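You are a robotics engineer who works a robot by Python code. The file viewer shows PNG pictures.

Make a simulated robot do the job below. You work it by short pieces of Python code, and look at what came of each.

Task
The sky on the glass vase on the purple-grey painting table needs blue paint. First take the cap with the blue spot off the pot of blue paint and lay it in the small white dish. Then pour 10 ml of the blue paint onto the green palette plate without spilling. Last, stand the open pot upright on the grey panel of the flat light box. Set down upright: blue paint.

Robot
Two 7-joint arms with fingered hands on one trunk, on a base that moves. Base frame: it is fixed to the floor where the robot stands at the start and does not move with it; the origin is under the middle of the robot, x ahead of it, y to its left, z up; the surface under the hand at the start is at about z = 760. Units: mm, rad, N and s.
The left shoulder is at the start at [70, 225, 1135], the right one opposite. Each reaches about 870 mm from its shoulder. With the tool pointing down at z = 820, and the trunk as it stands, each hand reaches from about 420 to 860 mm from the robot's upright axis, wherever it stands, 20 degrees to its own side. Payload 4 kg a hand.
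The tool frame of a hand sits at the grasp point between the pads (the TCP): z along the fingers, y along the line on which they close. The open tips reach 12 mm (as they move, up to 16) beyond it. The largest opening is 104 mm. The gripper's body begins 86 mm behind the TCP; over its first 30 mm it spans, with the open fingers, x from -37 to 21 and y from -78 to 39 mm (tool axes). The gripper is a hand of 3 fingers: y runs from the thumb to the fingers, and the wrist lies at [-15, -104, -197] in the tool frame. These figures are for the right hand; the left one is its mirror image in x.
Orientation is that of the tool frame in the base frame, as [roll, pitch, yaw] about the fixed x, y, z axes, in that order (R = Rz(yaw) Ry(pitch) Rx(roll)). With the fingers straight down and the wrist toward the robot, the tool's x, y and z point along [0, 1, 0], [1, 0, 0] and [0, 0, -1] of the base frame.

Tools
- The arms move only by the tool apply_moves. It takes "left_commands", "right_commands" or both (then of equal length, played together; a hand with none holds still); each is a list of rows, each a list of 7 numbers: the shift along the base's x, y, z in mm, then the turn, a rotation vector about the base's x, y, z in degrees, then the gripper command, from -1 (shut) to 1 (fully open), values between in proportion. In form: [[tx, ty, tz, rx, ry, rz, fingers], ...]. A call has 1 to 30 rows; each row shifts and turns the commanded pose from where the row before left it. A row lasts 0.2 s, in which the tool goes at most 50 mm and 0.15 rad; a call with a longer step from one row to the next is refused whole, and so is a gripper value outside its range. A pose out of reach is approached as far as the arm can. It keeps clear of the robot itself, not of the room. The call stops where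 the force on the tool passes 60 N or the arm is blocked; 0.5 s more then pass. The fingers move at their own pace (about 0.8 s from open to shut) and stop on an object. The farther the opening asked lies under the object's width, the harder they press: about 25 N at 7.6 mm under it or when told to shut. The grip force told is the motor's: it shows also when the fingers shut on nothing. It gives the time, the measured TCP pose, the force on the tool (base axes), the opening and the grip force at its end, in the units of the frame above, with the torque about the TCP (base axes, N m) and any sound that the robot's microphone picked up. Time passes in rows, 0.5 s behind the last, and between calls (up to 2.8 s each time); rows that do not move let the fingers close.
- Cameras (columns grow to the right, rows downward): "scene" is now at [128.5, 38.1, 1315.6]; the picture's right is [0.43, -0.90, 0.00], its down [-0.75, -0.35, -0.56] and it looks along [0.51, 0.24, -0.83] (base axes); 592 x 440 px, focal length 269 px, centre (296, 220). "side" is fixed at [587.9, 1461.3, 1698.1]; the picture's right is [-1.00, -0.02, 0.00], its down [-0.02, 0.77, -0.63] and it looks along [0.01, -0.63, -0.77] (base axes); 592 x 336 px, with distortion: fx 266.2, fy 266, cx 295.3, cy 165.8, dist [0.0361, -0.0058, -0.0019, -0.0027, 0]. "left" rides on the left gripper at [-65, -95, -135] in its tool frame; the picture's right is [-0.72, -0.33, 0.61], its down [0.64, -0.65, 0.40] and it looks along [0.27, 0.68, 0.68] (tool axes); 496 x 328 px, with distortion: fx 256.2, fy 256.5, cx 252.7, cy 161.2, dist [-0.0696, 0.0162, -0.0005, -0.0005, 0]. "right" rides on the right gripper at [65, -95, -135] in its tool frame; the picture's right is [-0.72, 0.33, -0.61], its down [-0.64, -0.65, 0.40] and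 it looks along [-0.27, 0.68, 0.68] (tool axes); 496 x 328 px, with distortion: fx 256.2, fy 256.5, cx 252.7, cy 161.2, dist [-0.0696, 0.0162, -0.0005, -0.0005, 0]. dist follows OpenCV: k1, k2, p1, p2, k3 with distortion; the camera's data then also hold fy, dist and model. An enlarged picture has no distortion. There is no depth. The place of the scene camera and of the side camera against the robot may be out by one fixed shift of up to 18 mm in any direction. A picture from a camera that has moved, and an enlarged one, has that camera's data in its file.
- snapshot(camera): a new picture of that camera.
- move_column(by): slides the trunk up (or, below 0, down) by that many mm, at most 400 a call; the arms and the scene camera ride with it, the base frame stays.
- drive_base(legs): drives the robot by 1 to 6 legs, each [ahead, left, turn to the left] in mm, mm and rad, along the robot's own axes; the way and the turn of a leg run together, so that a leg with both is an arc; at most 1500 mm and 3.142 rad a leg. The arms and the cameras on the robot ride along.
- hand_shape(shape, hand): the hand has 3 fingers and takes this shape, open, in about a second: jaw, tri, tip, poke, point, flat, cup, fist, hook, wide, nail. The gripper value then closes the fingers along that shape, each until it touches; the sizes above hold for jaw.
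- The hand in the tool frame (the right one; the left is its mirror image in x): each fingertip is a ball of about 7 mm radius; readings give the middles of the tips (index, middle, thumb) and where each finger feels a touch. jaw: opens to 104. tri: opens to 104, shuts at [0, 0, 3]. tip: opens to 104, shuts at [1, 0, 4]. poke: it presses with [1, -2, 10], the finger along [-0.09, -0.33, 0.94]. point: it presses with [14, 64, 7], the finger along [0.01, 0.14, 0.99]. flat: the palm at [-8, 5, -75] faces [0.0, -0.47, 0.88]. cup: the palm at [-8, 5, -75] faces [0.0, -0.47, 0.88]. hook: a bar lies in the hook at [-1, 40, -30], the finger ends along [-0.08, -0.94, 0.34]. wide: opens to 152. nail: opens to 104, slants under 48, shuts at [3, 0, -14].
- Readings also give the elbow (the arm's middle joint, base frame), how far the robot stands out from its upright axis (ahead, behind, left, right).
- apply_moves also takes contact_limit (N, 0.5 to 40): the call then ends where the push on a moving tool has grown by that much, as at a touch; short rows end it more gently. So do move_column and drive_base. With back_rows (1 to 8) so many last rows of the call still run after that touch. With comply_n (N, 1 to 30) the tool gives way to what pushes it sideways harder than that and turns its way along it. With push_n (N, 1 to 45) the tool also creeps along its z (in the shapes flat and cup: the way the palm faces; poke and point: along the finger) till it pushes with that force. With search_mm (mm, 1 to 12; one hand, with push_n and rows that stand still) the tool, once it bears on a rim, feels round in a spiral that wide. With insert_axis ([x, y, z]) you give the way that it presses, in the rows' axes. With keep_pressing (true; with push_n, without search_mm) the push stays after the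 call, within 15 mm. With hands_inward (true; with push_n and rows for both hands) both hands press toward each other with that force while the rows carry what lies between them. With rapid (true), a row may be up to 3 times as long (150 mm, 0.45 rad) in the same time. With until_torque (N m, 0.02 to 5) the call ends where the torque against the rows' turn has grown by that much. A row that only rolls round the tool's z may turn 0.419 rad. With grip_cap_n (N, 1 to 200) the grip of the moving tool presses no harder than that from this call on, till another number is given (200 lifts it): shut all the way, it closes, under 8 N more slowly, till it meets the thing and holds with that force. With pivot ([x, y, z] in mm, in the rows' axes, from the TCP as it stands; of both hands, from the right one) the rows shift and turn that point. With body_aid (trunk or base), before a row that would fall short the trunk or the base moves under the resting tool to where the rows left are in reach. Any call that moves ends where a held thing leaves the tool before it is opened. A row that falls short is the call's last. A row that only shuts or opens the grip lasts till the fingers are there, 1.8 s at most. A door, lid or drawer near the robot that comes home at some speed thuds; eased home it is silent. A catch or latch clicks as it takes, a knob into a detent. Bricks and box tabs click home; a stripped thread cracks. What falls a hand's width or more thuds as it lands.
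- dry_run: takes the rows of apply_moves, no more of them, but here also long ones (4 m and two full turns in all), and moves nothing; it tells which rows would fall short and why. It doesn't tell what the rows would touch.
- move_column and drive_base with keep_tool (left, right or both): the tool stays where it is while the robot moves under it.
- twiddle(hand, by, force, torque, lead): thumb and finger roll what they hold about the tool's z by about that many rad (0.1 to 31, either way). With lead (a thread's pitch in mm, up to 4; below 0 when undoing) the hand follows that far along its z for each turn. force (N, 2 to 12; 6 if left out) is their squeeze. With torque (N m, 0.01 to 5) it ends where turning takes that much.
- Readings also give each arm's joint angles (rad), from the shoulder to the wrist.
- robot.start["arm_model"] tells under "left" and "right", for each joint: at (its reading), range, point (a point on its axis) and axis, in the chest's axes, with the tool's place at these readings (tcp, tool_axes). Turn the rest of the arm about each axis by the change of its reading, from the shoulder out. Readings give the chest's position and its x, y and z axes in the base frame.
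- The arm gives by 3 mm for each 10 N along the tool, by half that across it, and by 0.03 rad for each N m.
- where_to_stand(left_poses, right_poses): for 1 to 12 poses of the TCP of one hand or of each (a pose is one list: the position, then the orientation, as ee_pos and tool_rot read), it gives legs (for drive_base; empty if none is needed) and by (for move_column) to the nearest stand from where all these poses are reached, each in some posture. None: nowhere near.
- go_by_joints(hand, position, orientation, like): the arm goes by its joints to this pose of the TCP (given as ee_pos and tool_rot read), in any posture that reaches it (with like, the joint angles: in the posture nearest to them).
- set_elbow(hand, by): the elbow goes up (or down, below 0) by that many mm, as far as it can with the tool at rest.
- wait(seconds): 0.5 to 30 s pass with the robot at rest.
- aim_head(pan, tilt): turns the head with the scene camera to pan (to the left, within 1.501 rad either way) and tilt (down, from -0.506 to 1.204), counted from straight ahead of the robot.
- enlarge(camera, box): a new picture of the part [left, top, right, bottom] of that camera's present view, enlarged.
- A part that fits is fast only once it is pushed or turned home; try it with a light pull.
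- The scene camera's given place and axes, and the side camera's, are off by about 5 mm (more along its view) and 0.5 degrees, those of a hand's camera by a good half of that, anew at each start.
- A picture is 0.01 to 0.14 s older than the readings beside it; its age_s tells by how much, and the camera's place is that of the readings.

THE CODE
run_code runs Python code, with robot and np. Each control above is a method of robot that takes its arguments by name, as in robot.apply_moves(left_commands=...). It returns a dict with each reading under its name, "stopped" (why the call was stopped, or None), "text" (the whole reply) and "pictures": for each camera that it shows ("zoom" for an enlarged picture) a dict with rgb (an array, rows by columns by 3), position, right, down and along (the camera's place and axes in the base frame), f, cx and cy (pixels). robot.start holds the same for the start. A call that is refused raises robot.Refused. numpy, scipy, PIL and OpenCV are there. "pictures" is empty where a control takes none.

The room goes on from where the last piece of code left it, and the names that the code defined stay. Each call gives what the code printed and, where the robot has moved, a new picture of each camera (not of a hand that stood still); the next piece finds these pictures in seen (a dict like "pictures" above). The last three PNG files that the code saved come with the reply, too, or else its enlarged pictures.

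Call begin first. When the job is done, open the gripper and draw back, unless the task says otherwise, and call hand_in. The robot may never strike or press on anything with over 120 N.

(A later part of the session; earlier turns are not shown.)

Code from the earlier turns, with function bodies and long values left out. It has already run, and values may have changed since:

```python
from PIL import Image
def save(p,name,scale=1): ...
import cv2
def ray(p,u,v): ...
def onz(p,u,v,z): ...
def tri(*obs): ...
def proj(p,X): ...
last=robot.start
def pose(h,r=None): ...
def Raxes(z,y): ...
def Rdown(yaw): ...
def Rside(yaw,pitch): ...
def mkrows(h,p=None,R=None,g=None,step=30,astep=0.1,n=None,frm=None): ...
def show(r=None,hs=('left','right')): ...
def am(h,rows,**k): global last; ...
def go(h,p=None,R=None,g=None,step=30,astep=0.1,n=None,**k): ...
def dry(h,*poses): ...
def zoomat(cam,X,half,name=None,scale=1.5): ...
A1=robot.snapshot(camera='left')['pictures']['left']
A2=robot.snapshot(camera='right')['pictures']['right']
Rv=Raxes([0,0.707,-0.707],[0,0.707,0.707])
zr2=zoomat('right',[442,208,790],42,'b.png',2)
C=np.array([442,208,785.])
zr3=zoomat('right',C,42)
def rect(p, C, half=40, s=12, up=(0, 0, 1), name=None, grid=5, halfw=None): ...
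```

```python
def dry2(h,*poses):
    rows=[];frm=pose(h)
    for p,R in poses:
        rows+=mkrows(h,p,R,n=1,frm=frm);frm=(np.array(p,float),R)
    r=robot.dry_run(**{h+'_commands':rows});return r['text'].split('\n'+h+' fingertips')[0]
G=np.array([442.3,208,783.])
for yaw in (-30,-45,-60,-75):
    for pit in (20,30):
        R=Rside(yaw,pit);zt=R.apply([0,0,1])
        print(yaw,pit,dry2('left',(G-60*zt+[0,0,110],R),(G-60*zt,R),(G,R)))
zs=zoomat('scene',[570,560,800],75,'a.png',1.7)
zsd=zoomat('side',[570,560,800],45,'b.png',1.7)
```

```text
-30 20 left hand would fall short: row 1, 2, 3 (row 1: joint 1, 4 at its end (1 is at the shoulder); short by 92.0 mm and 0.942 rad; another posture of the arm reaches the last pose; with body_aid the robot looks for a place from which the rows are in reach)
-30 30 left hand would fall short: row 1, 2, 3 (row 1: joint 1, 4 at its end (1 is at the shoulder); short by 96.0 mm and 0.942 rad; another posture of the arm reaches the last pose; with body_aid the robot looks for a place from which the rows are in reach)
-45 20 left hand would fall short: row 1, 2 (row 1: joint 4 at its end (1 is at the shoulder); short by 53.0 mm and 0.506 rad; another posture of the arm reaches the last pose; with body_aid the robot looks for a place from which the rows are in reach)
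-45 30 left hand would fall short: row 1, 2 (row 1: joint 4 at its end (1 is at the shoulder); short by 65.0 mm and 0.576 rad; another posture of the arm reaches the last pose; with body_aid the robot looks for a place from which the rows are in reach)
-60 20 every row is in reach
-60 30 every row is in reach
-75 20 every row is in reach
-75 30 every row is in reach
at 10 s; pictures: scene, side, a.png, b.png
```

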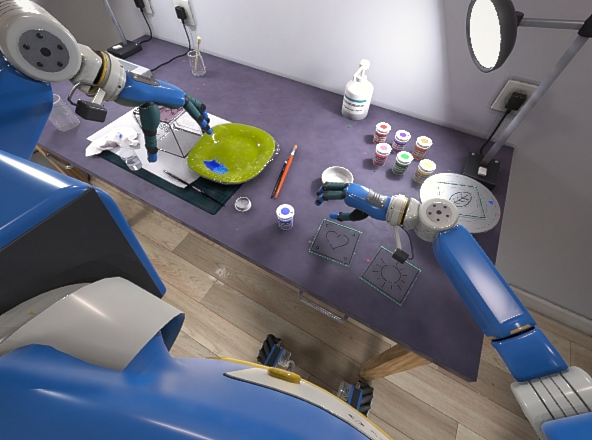

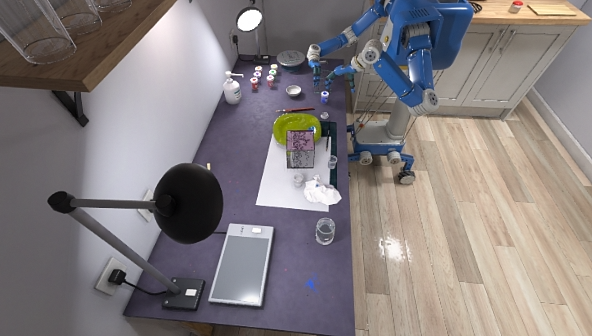

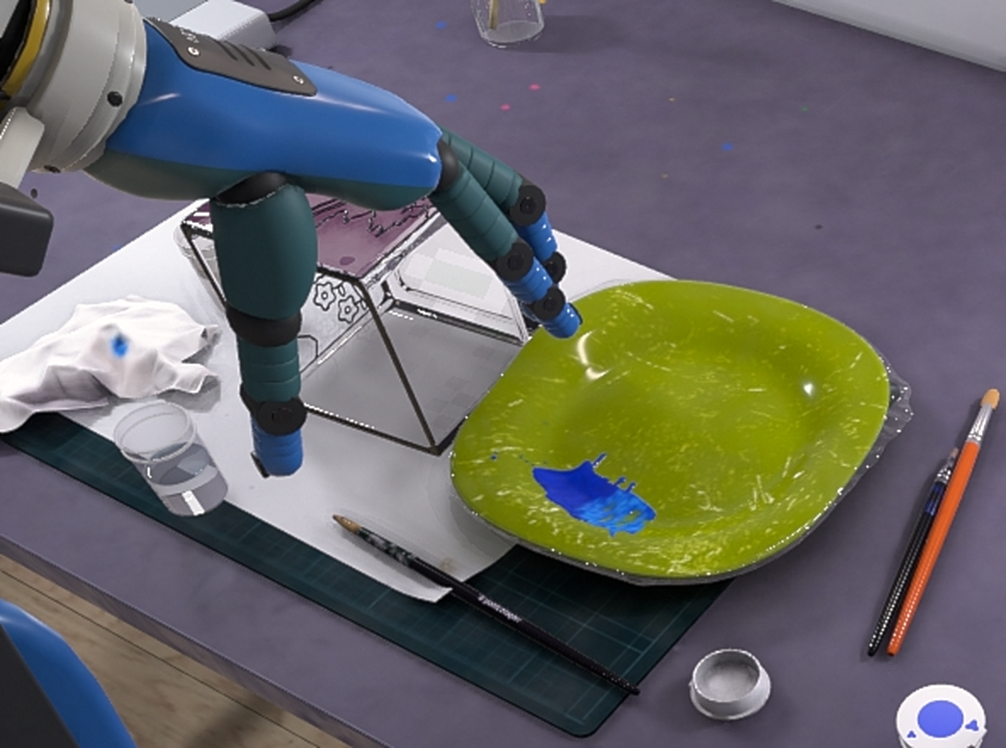

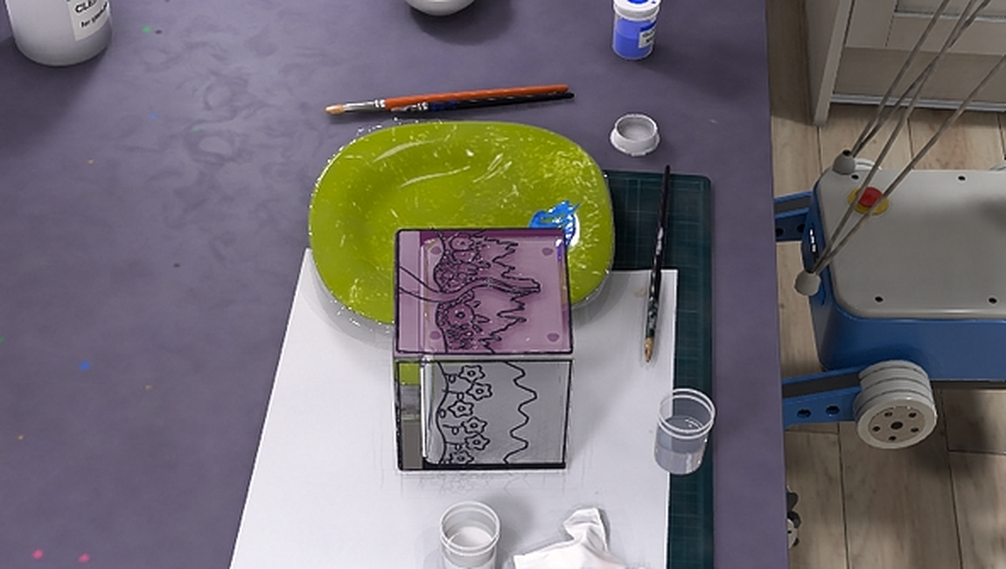

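```python
from scipy.optimize import least_squares
for nm,p,pts in [('scene',zs,[((941/1.7,718/1.7),[442,208,813]),((892/1.7,655/1.7),[502.9,269.7,760.5])]),('side',zsd,[((568/1.7,90/1.7),[502.9,269.7,760.5])])]:
    for (u,v),X in pts: print(nm,onz(p,u,v,X[2])-X)
print('brush head',tri((zs,991/1.7,389/1.7),(zsd,326/1.7,110/1.7)),tri((A1,259,125),(A2,264,100)))
print('vase near corner',tri((zs,357/1.7,279/1.7),(zsd,566/1.7,229/1.7)),'far left',tri((zs,183/1.7,222/1.7),(zsd,573/1.7,355/1.7)))
print('vase bottom',onz(zs,437/1.7,453/1.7,761))
print('brush end',tri((zs,892/1.7,655/1.7),(zsd,568/1.7,90/1.7)))
print('small cup',tri((zs,155/1.7,430/1.7),(zsd,686/1.7,413/1.7)))
print('plate rim',[onz(zs,u/1.7,v/1.7,783) for u,v in [(452,465),(520,535),(660,577),(800,515),(888,390),(820,305),(660,281),(520,355)]])
# pot fit: overlay circles
def circ(c,r,z,n=90):
    a=np.linspace(0,2*np.pi,n);return np.c_[c[0]+r*np.cos(a),c[1]+r*np.sin(a),np.full(n,z)]
def rectpt(p,C,px,py,half=40,s=12,up=(0,0,1),halfw=None):
    C=np.array(C,float);up=np.array(up,float);up/=np.linalg.norm(up)
    d=C-np.array(p['position']);d-=up*(d@up);d/=np.linalg.norm(d);rt=np.cross(d,up)
    return C+rt*(px/s-(halfw or half))+up*(half-py/s)
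def ell(p,C,top,bot):
    # circle about the pot axis from its far and near extreme in the rectified view
    o=np.array(p['position']);D=np.linalg.norm((C-o)[:2])
    a=(rectpt(p,C,480,top)[2]-o[2])/D;b=(rectpt(p,C,480,bot)[2]-o[2])/D
    # z-o=a(D+r)=b(D-r)
    r=D*(b-a)/(a+b);return r,o[2]+a*(D+r)
print('level',ell(zr3,C,472,590),ell(zr2,C,442,615))
def nearz(p,C,py,r):
    o=np.array(p['position']);D=np.linalg.norm((C-o)[:2]);return o[2]+(rectpt(p,C,480,py)[2]-o[2])/D*(D-r)
print('inner bottom',nearz(zr3,C,868,17),nearz(zr2,C,890,17),'outer bottom',nearz(zr3,C,885,17.8),nearz(zr2,C,905,17.8))
print('rim bottom',nearz(zr3,C,230,19.8),'flange bottom',nearz(zr3,C,208,21),'plug bottom',nearz(zr3,C,345,17.3),'bead',nearz(zr3,C,303,20.2))
```

```text
scene [6.5 7.5 0. ]
scene [4.9 6.3 0. ]
side [10.2 12.4  0. ]
brush head (array([720.8, 317.4, 761.7]), [1.7, 1.7]) (array([717.2, 310.8, 763.5]), [0.4, 0.4])
vase near corner (array([527. , 589.1, 882.5]), [0.4, 0.4]) far left (array([525.6, 707.6, 881.7]), [0.5, 0.5])
vase bottom [528.1 590.8 761. ]
brush end (array([511.9, 277.6, 756.2]), [1.1, 1.1])
small cup (array([442. , 694.1, 809.3]), [0.2, 0.2])
plate rim [array([508., 555., 783.]), array([480.1, 487.6, 783. ]), array([486.8, 402.1, 783. ]), array([557.9, 357.6, 783. ]), array([669. , 361.6, 783. ]), array([721. , 436.9, 783. ]), array([698.5, 540.5, 783. ]), array([602. , 577.6, 783. ])]
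level (np.float64(17.238809344526203), np.float64(781.0883290568385)) (np.float64(17.68990107748876), np.float64(781.4428471520708))
inner bottom 759.4209416206038 759.7064498291667 outer bottom 758.422781336913 758.9585509143463
rim bottom 809.4979818878888 flange bottom 811.3997334904258 plug bottom 800.1137361377837 bead 803.9791990687602
at 10 s; pictures: none, as the robot has not moved
```

```python
print(last['right_fingertips'],last['right_opening'])
go('right',[490,95,835],Rv)
Rg=Rside(-60,20);zt=Rg.apply([0,0,1])
go('left',G-60*zt+[0,0,110],Rg,g=-0.3)
print(last['left_fingertips'],last['left_opening'])
go('left',G-60*zt+[0,0,40],Rg,g=0.4,step=20)
print(last['left_fingertips'],last['left_opening'])
show()
```

```text
[[5.9, 24.2, 3.8], [-10.9, 25.2, 3.0], [0.3, -26.4, 2.8]] 35.3
[[-5.6, 24.8, 3.5], [10.7, 24.6, 3.9], [0.4, -26.4, 3.6]] 35.6
[[-6.2, 43.5, 3.8], [10.8, 42.4, 3.7], [0.1, -44.6, 2.9]] 71.4
t 16.1 stopped None
  left [416.2, 254.6, 842.0] [-3.137, 1.221, 2.099] F [-1.0, 0.6, 0.1] T [0.01, -0.03, 0.02] open 71.4 gf 0.1 q [-0.546, 0.222, 0.262, 2.264, 1.236, -0.747, 0.464] elb [-82.5, 295.8, 856.2]
  right [489.2, 95.2, 834.3] [2.348, 0.0, 3.138] F [-0.5, -0.5, 0.3] T [0.03, -0.01, -0.01] open 35.3 gf 0.0 q [0.511, 0.429, -0.674, 1.562, 1.946, -0.846, -1.304] elb [255.3, -326.6, 887.5]
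at 16 s; pictures: scene, right, left, side
```

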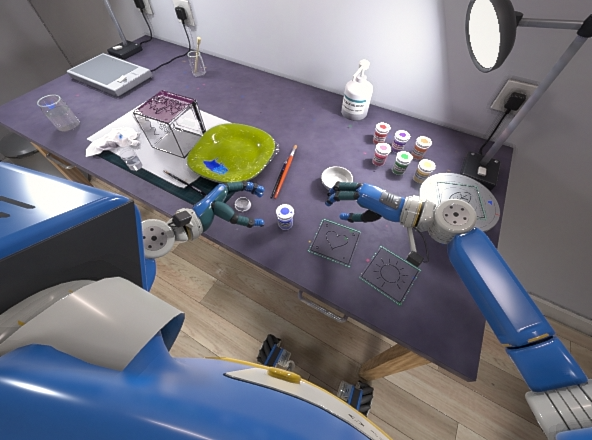

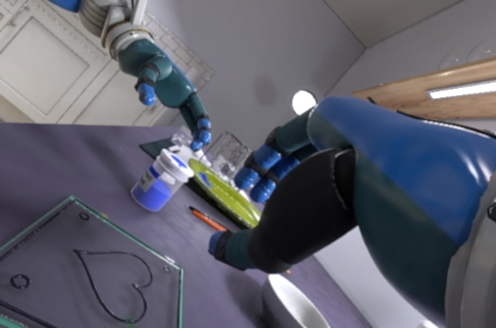

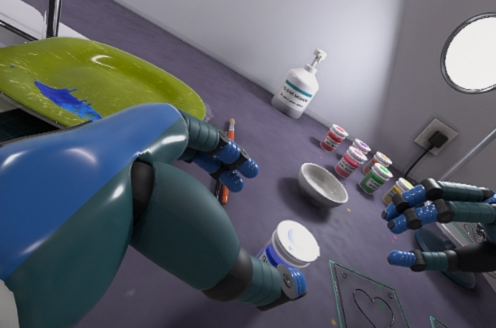

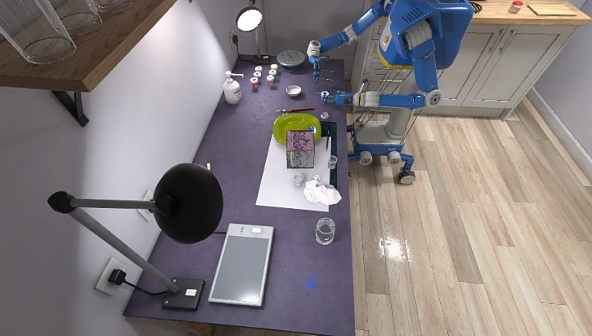

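```python
fw=np.array([0.5,-0.866,0])
POT=np.array([442.4,208,758.5])
G=POT+[0,0,25.5]-2.0*fw
go('left',G-45*fw+[0,0,12],Rg,step=12)
go('left',G,Rg,step=8,contact_limit=4)
show(hs=['left'])
go('left',G,Rg,n=2)
show(hs=['left'])
z=zoomat('left',[442,208,790],75,'a.png',1.8)
z2_=zoomat('right',[442,208,790],60,'b.png',1.8)
z3_=zoomat('scene',[442,208,800],35,'c.png',1.5)
```

```text
t 19.7 stopped None
  left [439.7, 209.3, 785.2] [-3.135, 1.228, 2.103] F [0.2, 0.3, -0.1] T [0.02, 0.04, 0.01] open 71.4 gf 0.0 q [-0.499, 0.208, 0.066, 2.105, 1.183, -0.564, 0.375] elb [-65.1, 283.6, 846.2]
t 20.5 stopped None
  left [441.8, 208.6, 782.8] [-3.134, 1.22, 2.095] F [0.2, -0.3, -0.1] T [0.0, -0.04, -0.01] open 71.4 gf 0.1 q [-0.49, 0.215, 0.068, 2.1, 1.178, -0.572, 0.38] elb [-64.2, 284.7, 848.1]
at 21 s; pictures: scene, left, side, a.png, b.png, c.png
```

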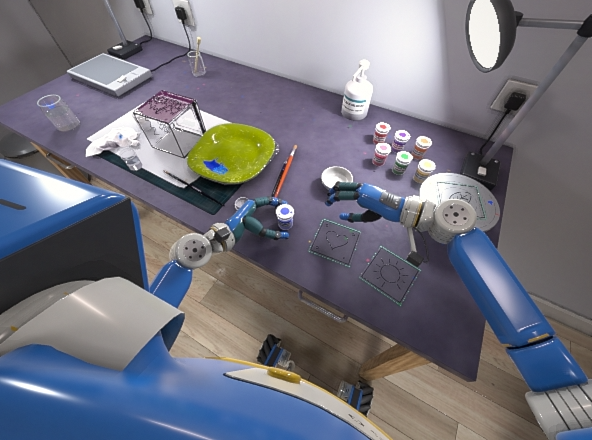

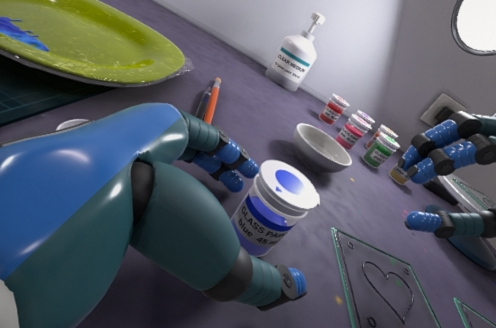

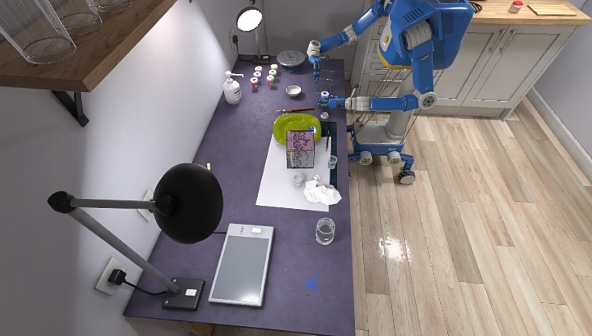

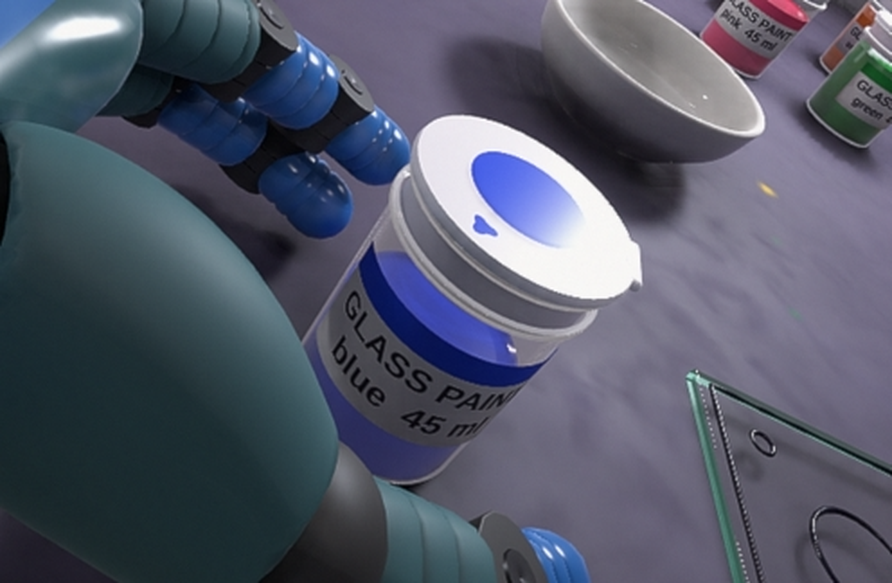

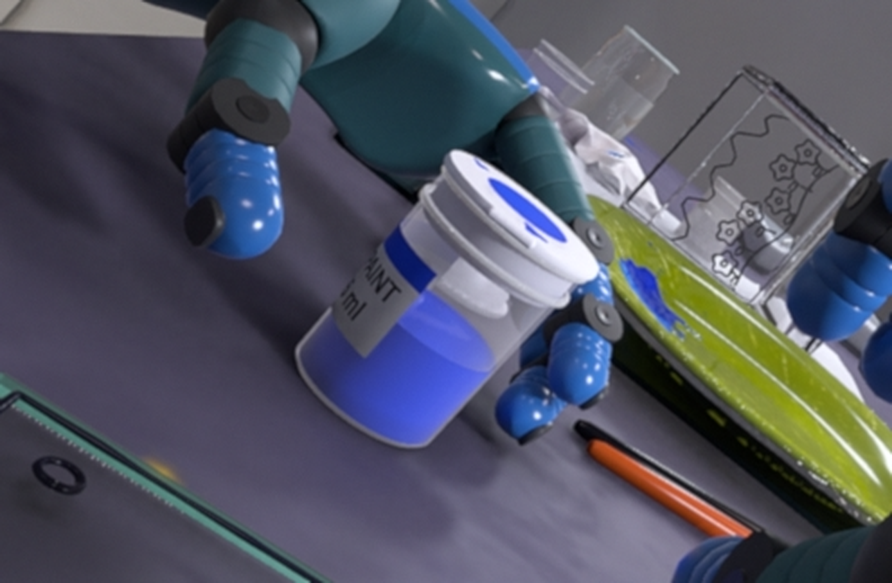

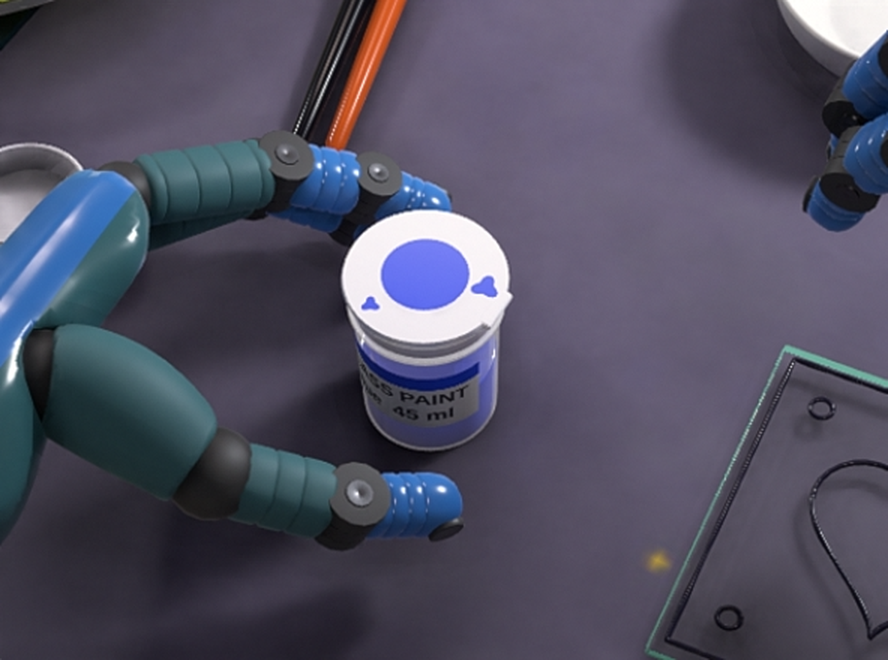

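```python
def tips(h,r=None):
    r=r or last;p,R=pose(h,r);return p+R.apply(np.array(r[h+'_fingertips']))
T=tips('left');print(T)
for p,s in((z,1.8),(z2_,1.8),(z3_,1.5)): print(proj(p,T)*s, proj(p,[442,208,813.3])*s)
print('cap',tri((z,528/1.8,199/1.8),(z2_,527/1.8,211/1.8)))
print('thumb',tri((z2_,240/1.8,215/1.8),(z3_,432/1.5,503/1.5)),'cap',tri((z2_,527/1.8,211/1.8),(z3_,425/1.5,274/1.5)))
print('index',tri((z,375/1.8,150/1.8),(z2_,578/1.8,375/1.8)),'middle',tri((z,317/1.8,203/1.8),(z2_,525/1.8,410/1.8)))
```

```text
[[482.4 225.2 787.2]
 [478.5 229.8 771.3]
 [404.4 184.2 781.8]]
[[379.5 137.6]
 [324.1 191.1]
 [534.8 553.5]] [[512.8 195.1]]
[[592.6 382.5]
 [538.1 415.4]
 [258.7 228.7]] [[527.3 210.1]]
[[453.7 223.1]
 [433.2 264.1]
 [463.7 524.4]] [[441. 302.]]
cap (array([442. , 205.4, 813.7]), [0.2, 0.2])
thumb (array([402.6, 192.6, 781.4]), [3.8, 3.8]) cap (array([444.7, 214.6, 813.4]), [2.6, 2.6])
index (array([478.5, 225.2, 786.5]), [0.0, 0.0]) middle (array([475.2, 230.2, 770.2]), [0.1, 0.1])
at 21 s; pictures: none, as the robot has not moved
```

```python
lat=np.array([0.866,0.5,0])
p0,_=pose('left')
am('left',[[*(fw*2+lat*0.6+[0,0,0.5]),0,0,0,0.4]]*2+[[0,0,0,0,0,0,-0.08]]*2)
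show(hs=['left']);T=tips('left');print(T)
z=zoomat('left',[442,208,790],75,'a.png',1.8)
z2_=zoomat('right',[442,208,790],50,'b.png',1.8)
z3_=zoomat('scene',[442,208,800],30,'c.png',1.5)
```

```text
t 22.6 stopped None
  left [444.9, 206.2, 784.1] [-3.134, 1.22, 2.095] F [-0.3, -0.4, 1.8] T [-0.05, 0.0, -0.03] open 47.8 gf 0.1 q [-0.483, 0.208, 0.065, 2.1, 1.159, -0.576, 0.393] elb [-61.3, 284.9, 844.2]
[[475.5 216.9 788.3]
 [472.3 222.  771.5]
 [418.5 188.1 783.5]]
at 23 s; pictures: scene, left, side, a.png, b.png, c.png
```

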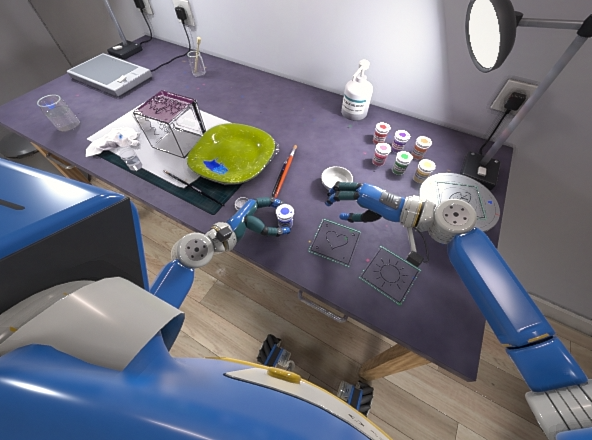

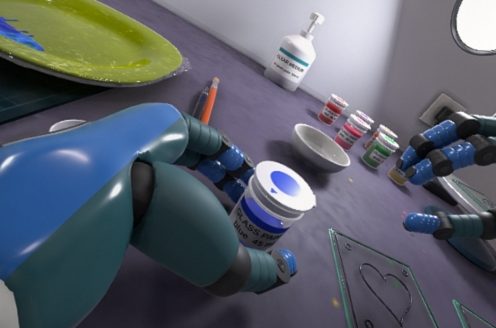

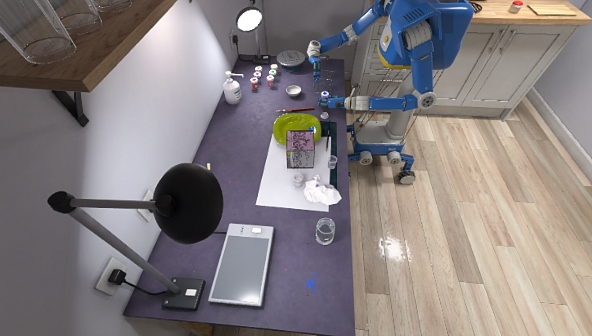

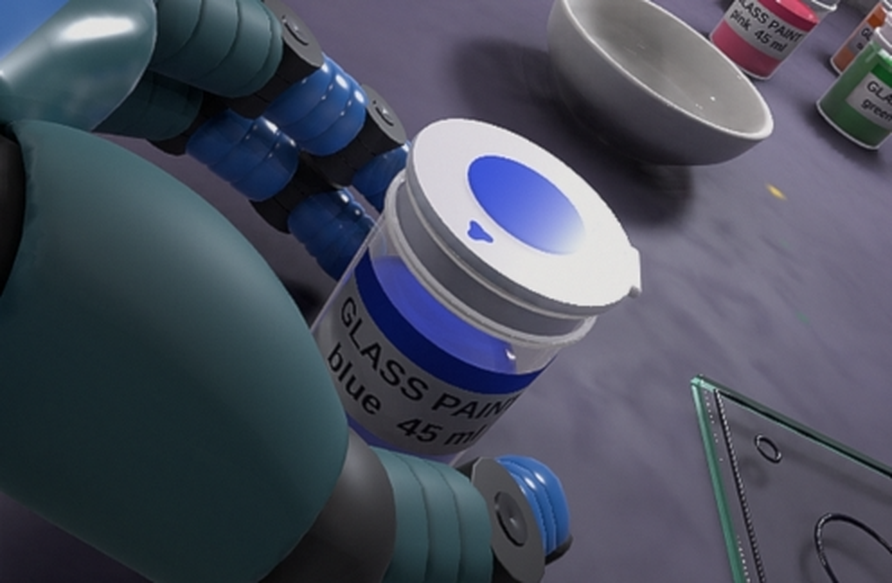

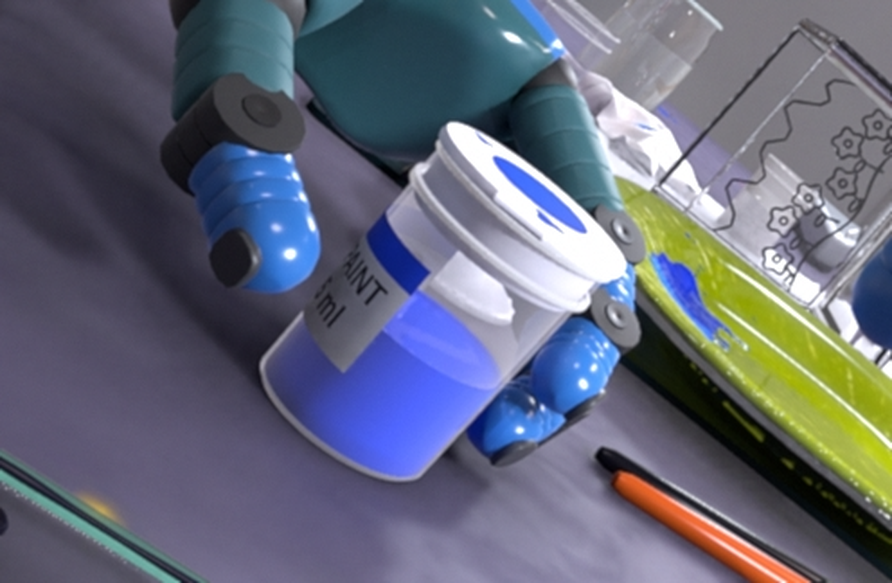

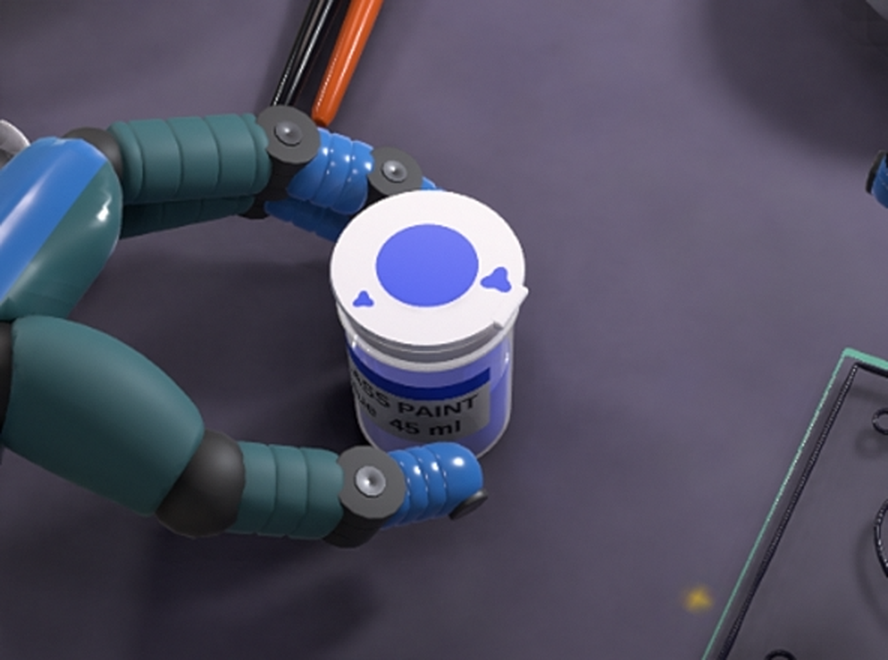

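```python
am('left',[[0,0,0,0,0,0,-1]]*3,grip_cap_n=6)
print(last['text'])
am('left',[[0,0,0,0,0,0,-1]]*3,grip_cap_n=25)
print(last['text'])
z=zoomat('left',[442,208,790],75,'a.png',1.8)
z2_=zoomat('right',[442,208,790],50); rect(z2_,C,name='b.png',s=10)
z3_=zoomat('scene',[442,208,800],30,'c.png',1.5)
```

```text
t: 24.2
left_ee_pos: [445.0, 206.2, 784.1]
left_tool_rot: [-3.134, 1.22, 2.095]
left_contact_force: [0.3, 0.3, -0.4]
left_mean force: [0.18, 0.08, -0.12]
left_ft_torque: [0.0, -0.02, -0.01]
left_opening: 33.4
left_gripper_force: 6.1
left_shape: jaw
left_fingertips: [[-6.8, 21.8, 3.9], [11.7, 22.1, 3.7], [0.3, -23.8, 2.5]]
left_touch: [[-6.4, 16.9, 1.5], [11.0, 16.9, 5.1], [-0.7, -17.4, 0.7]]
left_joint angles: [-0.483, 0.208, 0.065, 2.1, 1.159, -0.576, 0.393]
left_elbow: [-61.3, 284.9, 844.2]
right_ee_pos: [489.2, 95.1, 834.3]
right_tool_rot: [2.348, 0.0, 3.138]
right_contact_force: [-1.1, -0.2, 0.1]
right_mean force: [0.24, -0.05, -0.33]
right_ft_torque: [-0.03, -0.04, -0.02]
right_opening: 35.3
right_gripper_force: 0.0
right_shape: jaw
right_fingertips: [[5.9, 24.2, 3.8], [-10.9, 25.2, 3.0], [0.3, -26.4, 2.8]]
right_joint angles: [0.511, 0.429, -0.674, 1.562, 1.946, -0.846, -1.304]
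right_elbow: [255.3, -326.6, 887.5]
left joints allow a turn about the tool's z of: [0.175, -2.443]
trunk travel left (down, up): [-550.0, 390.0]
robot x, y, heading: [-0.6, 0.2, -0.0]
stands out: [556.0, 305.0, 383.0, 404.0]
chest position: [2.3, 0.8, 1135.2]
chest axes: [[1.0, 0.0, -0.0015], [0.0, 1.0, -0.0004], [0.0015, 0.0004, 1.0]]
head pan, tilt: [0.44, 0.972]
t: 25.0
left_ee_pos: [445.0, 206.2, 784.3]
left_tool_rot: [-3.134, 1.22, 2.095]
left_contact_force: [0.2, -0.1, 1.1]
left_mean force: [0.14, 0.04, 0.28]
left_ft_torque: [0.02, -0.01, 0.02]
left_opening: 28.8
left_gripper_force: 25.0
left_shape: jaw
left_fingertips: [[-6.4, 20.3, 4.2], [10.8, 20.7, 3.0], [-1.2, -23.2, 3.1]]
left_touch: [[-4.9, 16.9, 2.3], [11.3, 16.6, 3.6], [0.3, -18.2, 2.3]]
left_joint angles: [-0.483, 0.208, 0.065, 2.1, 1.159, -0.576, 0.393]
left_elbow: [-61.3, 284.9, 844.2]
right_ee_pos: [489.2, 95.1, 834.3]
right_tool_rot: [2.348, 0.0, 3.138]
right_contact_force: [-0.4, 0.9, -0.1]
right_mean force: [0.34, 0.33, 0.36]
right_ft_torque: [-0.02, 0.01, -0.02]
right_opening: 35.3
right_gripper_force: 0.2
right_shape: jaw
right_fingertips: [[5.9, 24.2, 3.8], [-10.9, 25.2, 3.0], [0.3, -26.4, 2.8]]
right_joint angles: [0.511, 0.429, -0.674, 1.562, 1.946, -0.846, -1.304]
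right_elbow: [255.3, -326.6, 887.5]
left joints allow a turn about the tool's z of: [0.175, -2.443]
trunk travel left (down, up): [-550.0, 390.0]
robot x, y, heading: [-0.6, 0.2, -0.0]
stands out: [556.0, 305.0, 383.0, 404.0]
chest position: [2.3, 0.7, 1135.2]
chest axes: [[1.0, 0.0, -0.0015], [0.0, 1.0, -0.0004], [0.0015, 0.0004, 1.0]]
head pan, tilt: [0.44, 0.972]
at 25 s; pictures: scene, left, side, a.png, b.png, c.png
```

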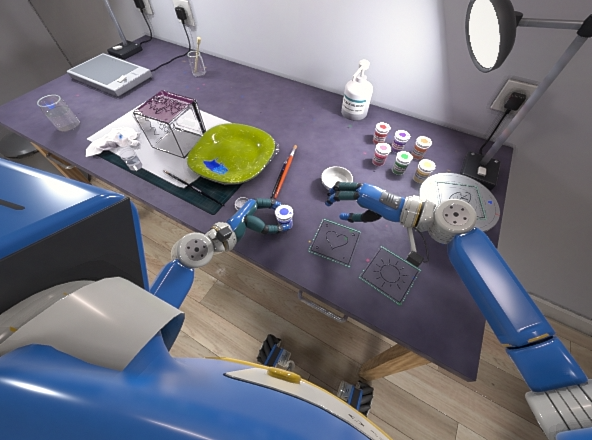

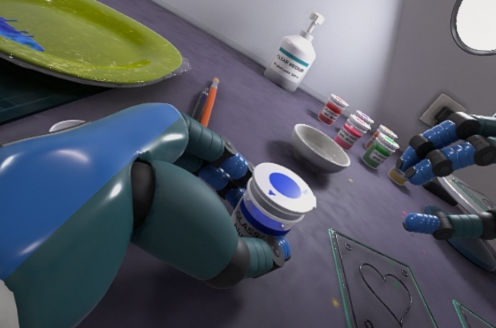

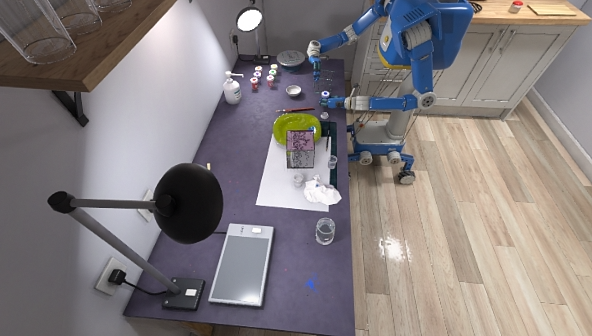

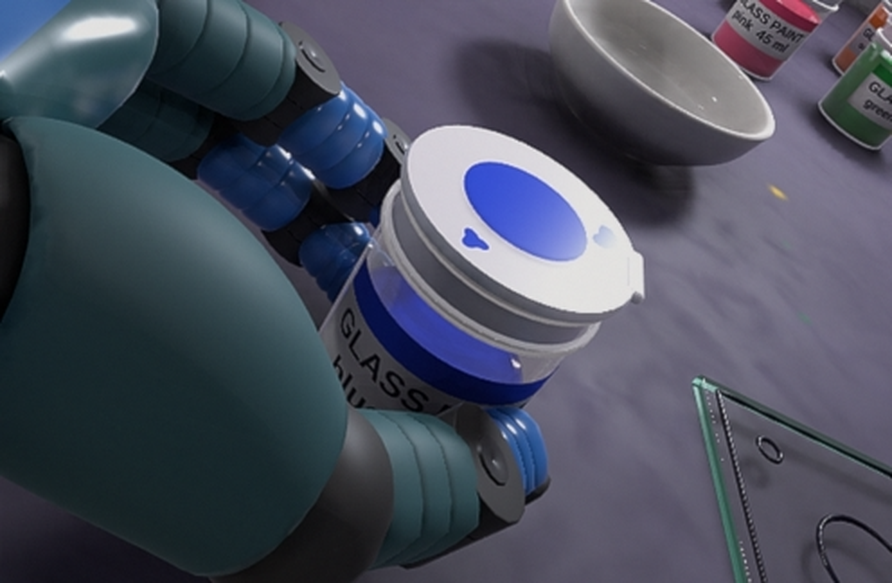

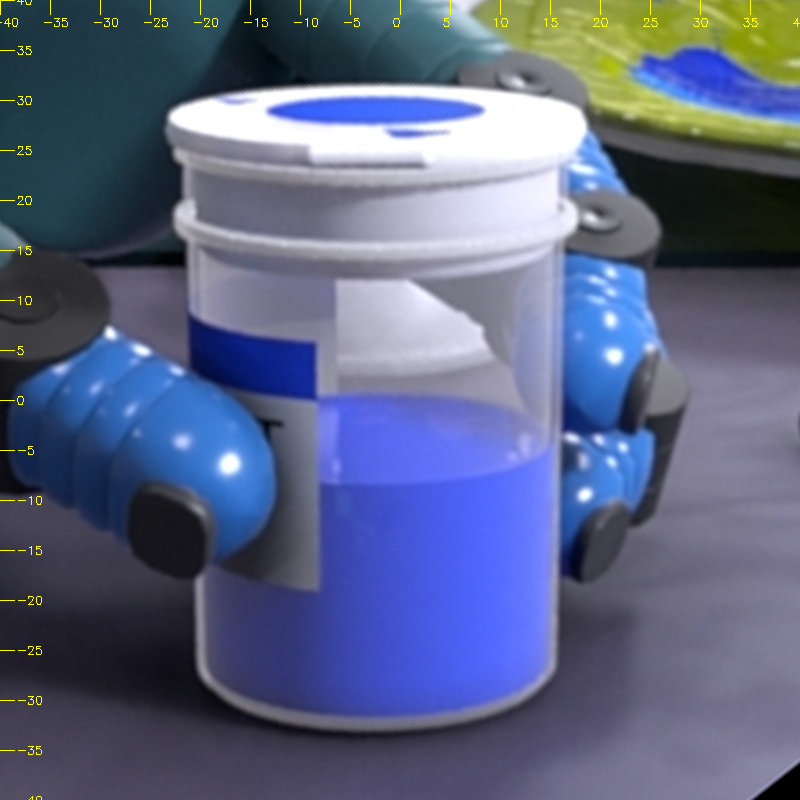

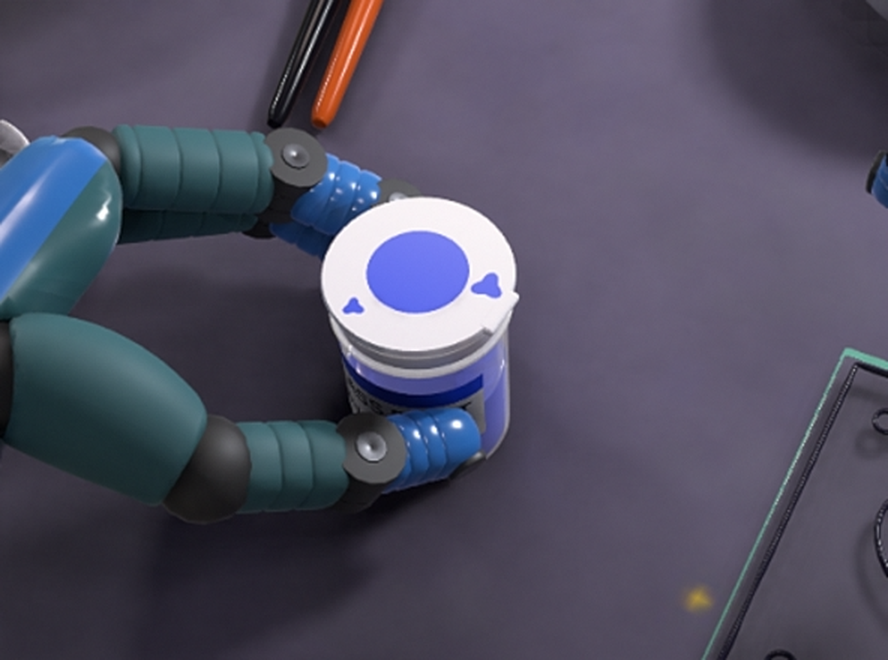

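```python
print('cap',tri((z,525/1.8,211/1.8),(z2_,*proj(z2_,rectpt(z2_,C,376,110,s=10))[0])))
Rc=Rdown(120)
print(dry2('right',([480,110,900],Rv),([460,150,900],Rc),([441,208,880],Rc),([441,208,812],Rc),([441,208,880],Rc),([615,141,860],Rdown(90)),([615,141,790],Rdown(90))))
print(dry2('right',([480,110,900],Rv),([460,150,900],Rc),([441,208,880],Rc),([441,208,812],Rc),([441,208,880],Rc),([615,141,860],Rdown(60)),([615,141,790],Rdown(60))))
```

```text
cap (array([439. , 205.8, 813.6]), [0.9, 0.9])
every row is in reach
every row is in reach
at 25 s; pictures: scene, side
```

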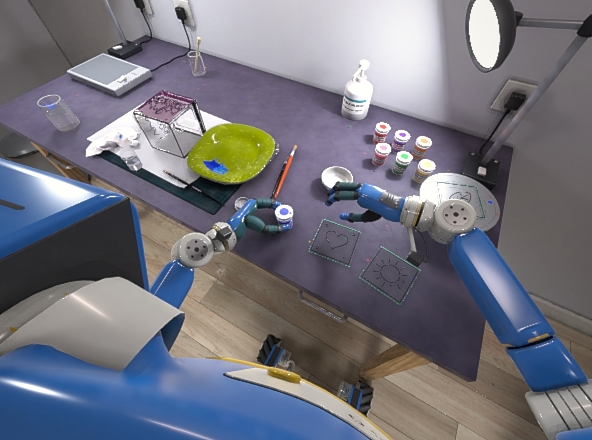

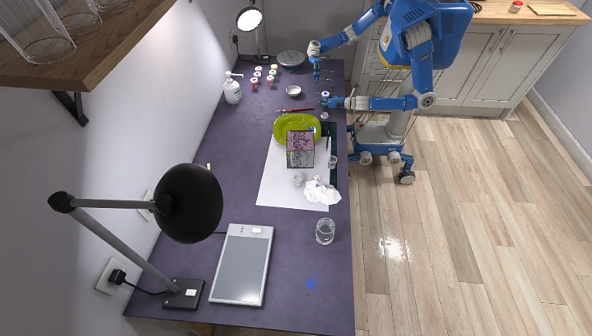

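```python
go('right',[480,110,900],Rv)
go('right',[460,150,900],Rc,g=0.1)
go('right',[441,207,875],Rc,step=20)
go('right',[441,207,840],Rc,step=12,contact_limit=4)
show()
print(last['right_fingertips']);T=tips('right');print(T)
z=zoomat('left',[442,208,815],75,'a.png',1.8)
z2_=zoomat('right',[442,208,815],75,'b.png',1.8)
z3_=zoomat('scene',[442,208,815],30,'c.png',1.5)
for p,s in((z,1.8),(z2_,1.8),(z3_,1.5)): print(proj(p,T)*s)
```

```text
t 31.6 stopped None
  left [443.2, 207.0, 784.9] [-3.134, 1.22, 2.095] F [-0.8, 0.4, 1.9] T [0.03, -0.01, -0.03] open 28.3 gf 24.6 q [-0.483, 0.206, 0.065, 2.103, 1.155, -0.578, 0.396] elb [-62.4, 286.1, 846.3]
  right [442.7, 207.4, 839.8] [3.136, 0.0, -2.618] F [0.3, -0.5, 0.7] T [0.01, -0.01, 0.0] open 55.8 gf 0.0 q [1.225, 0.143, -1.133, 1.265, 1.658, -1.182, -0.908] elb [386.3, -177.4, 1036.5]
[[6.1, 35.5, 4.3], [-11.1, 36.4, 4.0], [0.5, -36.6, 3.0]]
[[419.7 235.1 835.7]
 [434.1 244.5 836. ]
 [460.6 175.5 836.6]]
[[336.8 172.4]
 [289.9  92.3]
 [671.4 226. ]]
[[552.3 108.3]
 [613.  156. ]
 [429.3 441.1]]
[[274.6 300.8]
 [267.4 232.4]
 [628.5 252.1]]
at 32 s; pictures: scene, right, side, a.png, b.png, c.png
```

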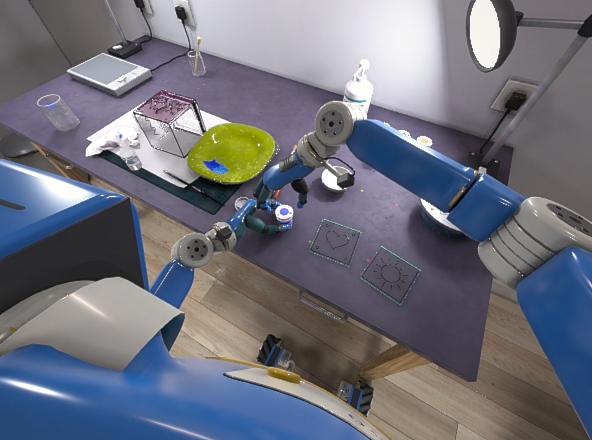

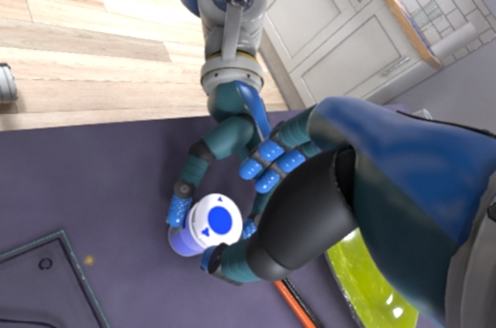

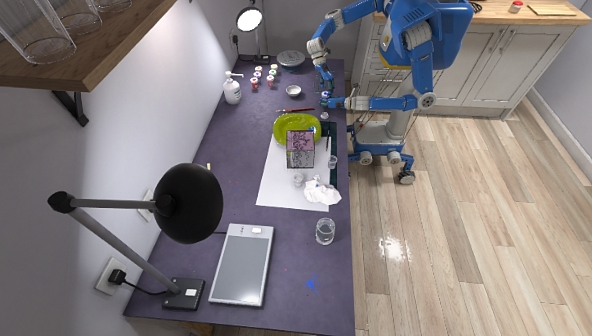

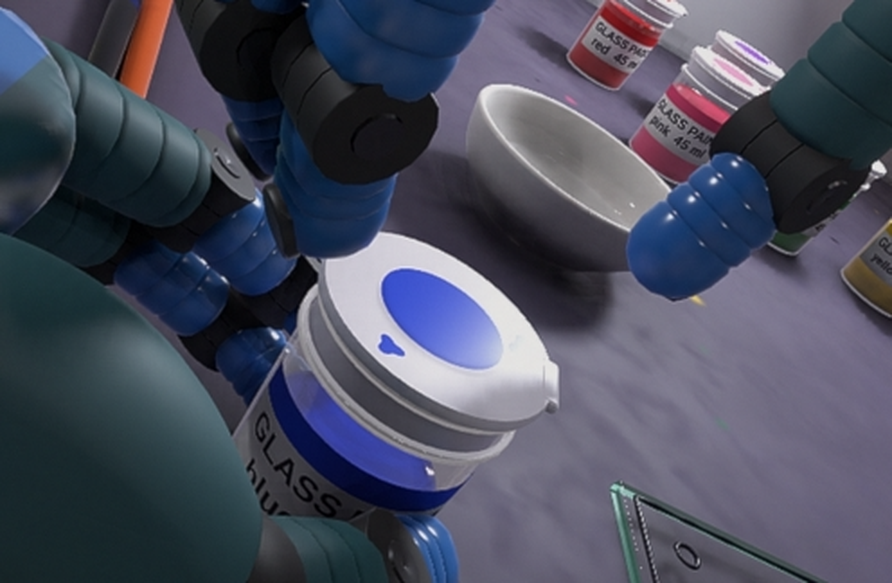

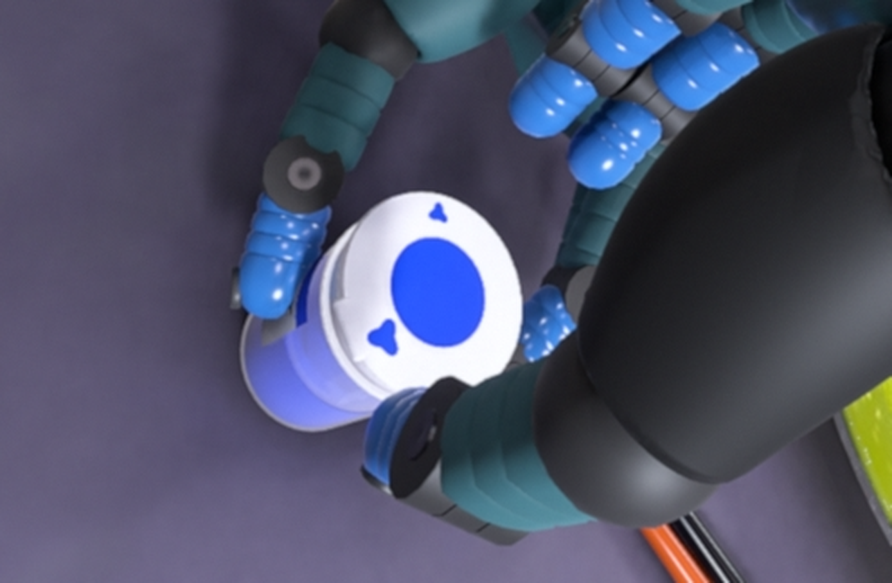

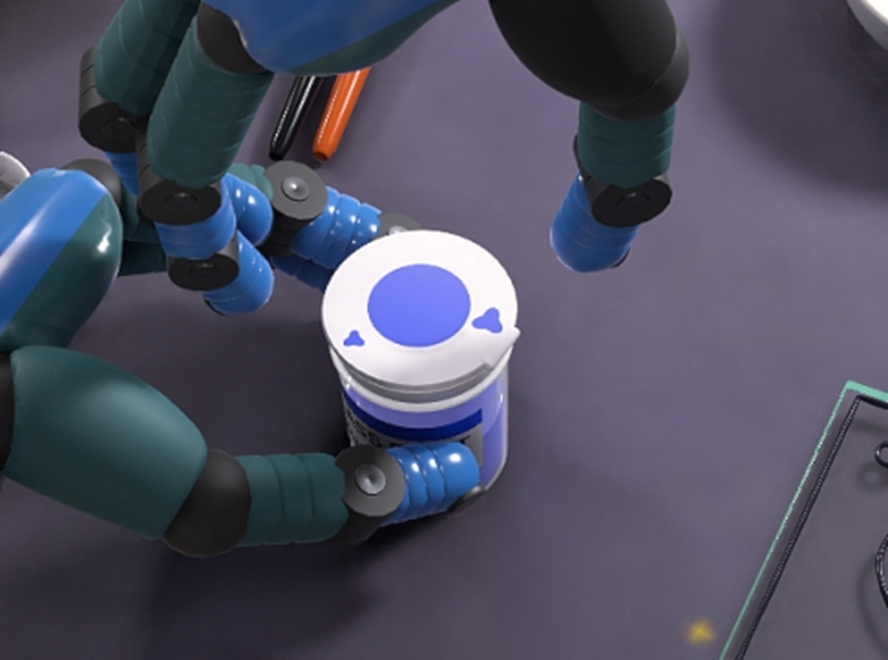

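```python
print('cap LR',tri((z,442/1.8,319/1.8),(z2_,438/1.8,292/1.8)),'RS',tri((z2_,438/1.8,292/1.8),(z3_,419/1.5,305/1.5)),'LS',tri((z,442/1.8,319/1.8),(z3_,419/1.5,305/1.5)))
print('cap R only',onz(z2_,438/1.8,292/1.8,813.5))
print('index LR',tri((z,335/1.8,200/1.8),(z2_,543/1.8,103/1.8)),'RS',tri((z2_,543/1.8,103/1.8),(z3_,239/1.5,282/1.5)),'LS',tri((z,335/1.8,200/1.8),(z3_,239/1.5,282/1.5)))
print('middle RS',tri((z2_,602/1.8,155/1.8),(z3_,238/1.5,213/1.5)))
print('thumb LR',tri((z,677/1.8,250/1.8),(z2_,412/1.8,435/1.8)),'LS',tri((z,677/1.8,250/1.8),(z3_,589/1.5,234/1.5)))
```

```text
cap LR (array([441.5, 205.6, 811.4]), [1.1, 1.1]) RS (array([444.2, 213.4, 809.2]), [4.7, 4.7]) LS (array([437.5, 210.4, 817.8]), [5.4, 5.4])
cap R only [442.  205.3 813.5]
index LR (array([417.4, 234.3, 833.9]), [0.7, 0.7]) RS (array([419.2, 241.6, 832.4]), [4.0, 4.0]) LS (array([415.5, 238. , 838.1]), [5.0, 5.0])
middle RS (array([434.9, 250.8, 831.9]), [3.9, 3.9])
thumb LR (array([458.2, 173.7, 834.7]), [0.7, 0.7]) LS (array([454.4, 179.6, 839.5]), [5.1, 5.1])
at 32 s; pictures: none, as the robot has not moved
```

```python
go('right',[442.8,206.5,816],Rc,step=5,contact_limit=3)
show(hs=['right'])
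p,_=pose('right');e=np.array([442.8,206.5,816])-p;print(e)
am('right',[[*e,0,0,0,0.1],[0,0,0,0,0,0,-0.06]])
show(hs=['right']);T=tips('right');print(T)
z=zoomat('left',[442,208,810],62,'a.png',1.8)
z2_=zoomat('right',[442,208,810],62,'b.png',1.8)
z3_=zoomat('scene',[442,208,810],25,'c.png',1.5)
```

```text
t 33.0 stopped None
  right [441.6, 207.8, 815.7] [-3.137, -0.002, -2.619] F [0.0, 0.5, 0.3] T [0.0, 0.01, 0.01] open 55.8 gf 0.0 q [1.197, 0.126, -1.155, 1.234, 1.637, -1.164, -0.934] elb [384.6, -172.2, 1025.2]
[ 1.2 -1.3  0.3]
t 34.1 stopped None
  right [442.6, 205.8, 817.0] [-3.137, -0.002, -2.619] F [0.4, 0.9, -0.2] T [0.03, 0.01, -0.02] open 48.1 gf 0.0 q [1.197, 0.127, -1.154, 1.232, 1.639, -1.168, -0.939] elb [382.5, -173.0, 1026.3]
[[422.3 230.4 813. ]
 [436.6 237.6 812.7]
 [458.5 177.9 814.1]]
at 34 s; pictures: scene, right, side, a.png, b.png, c.png
```

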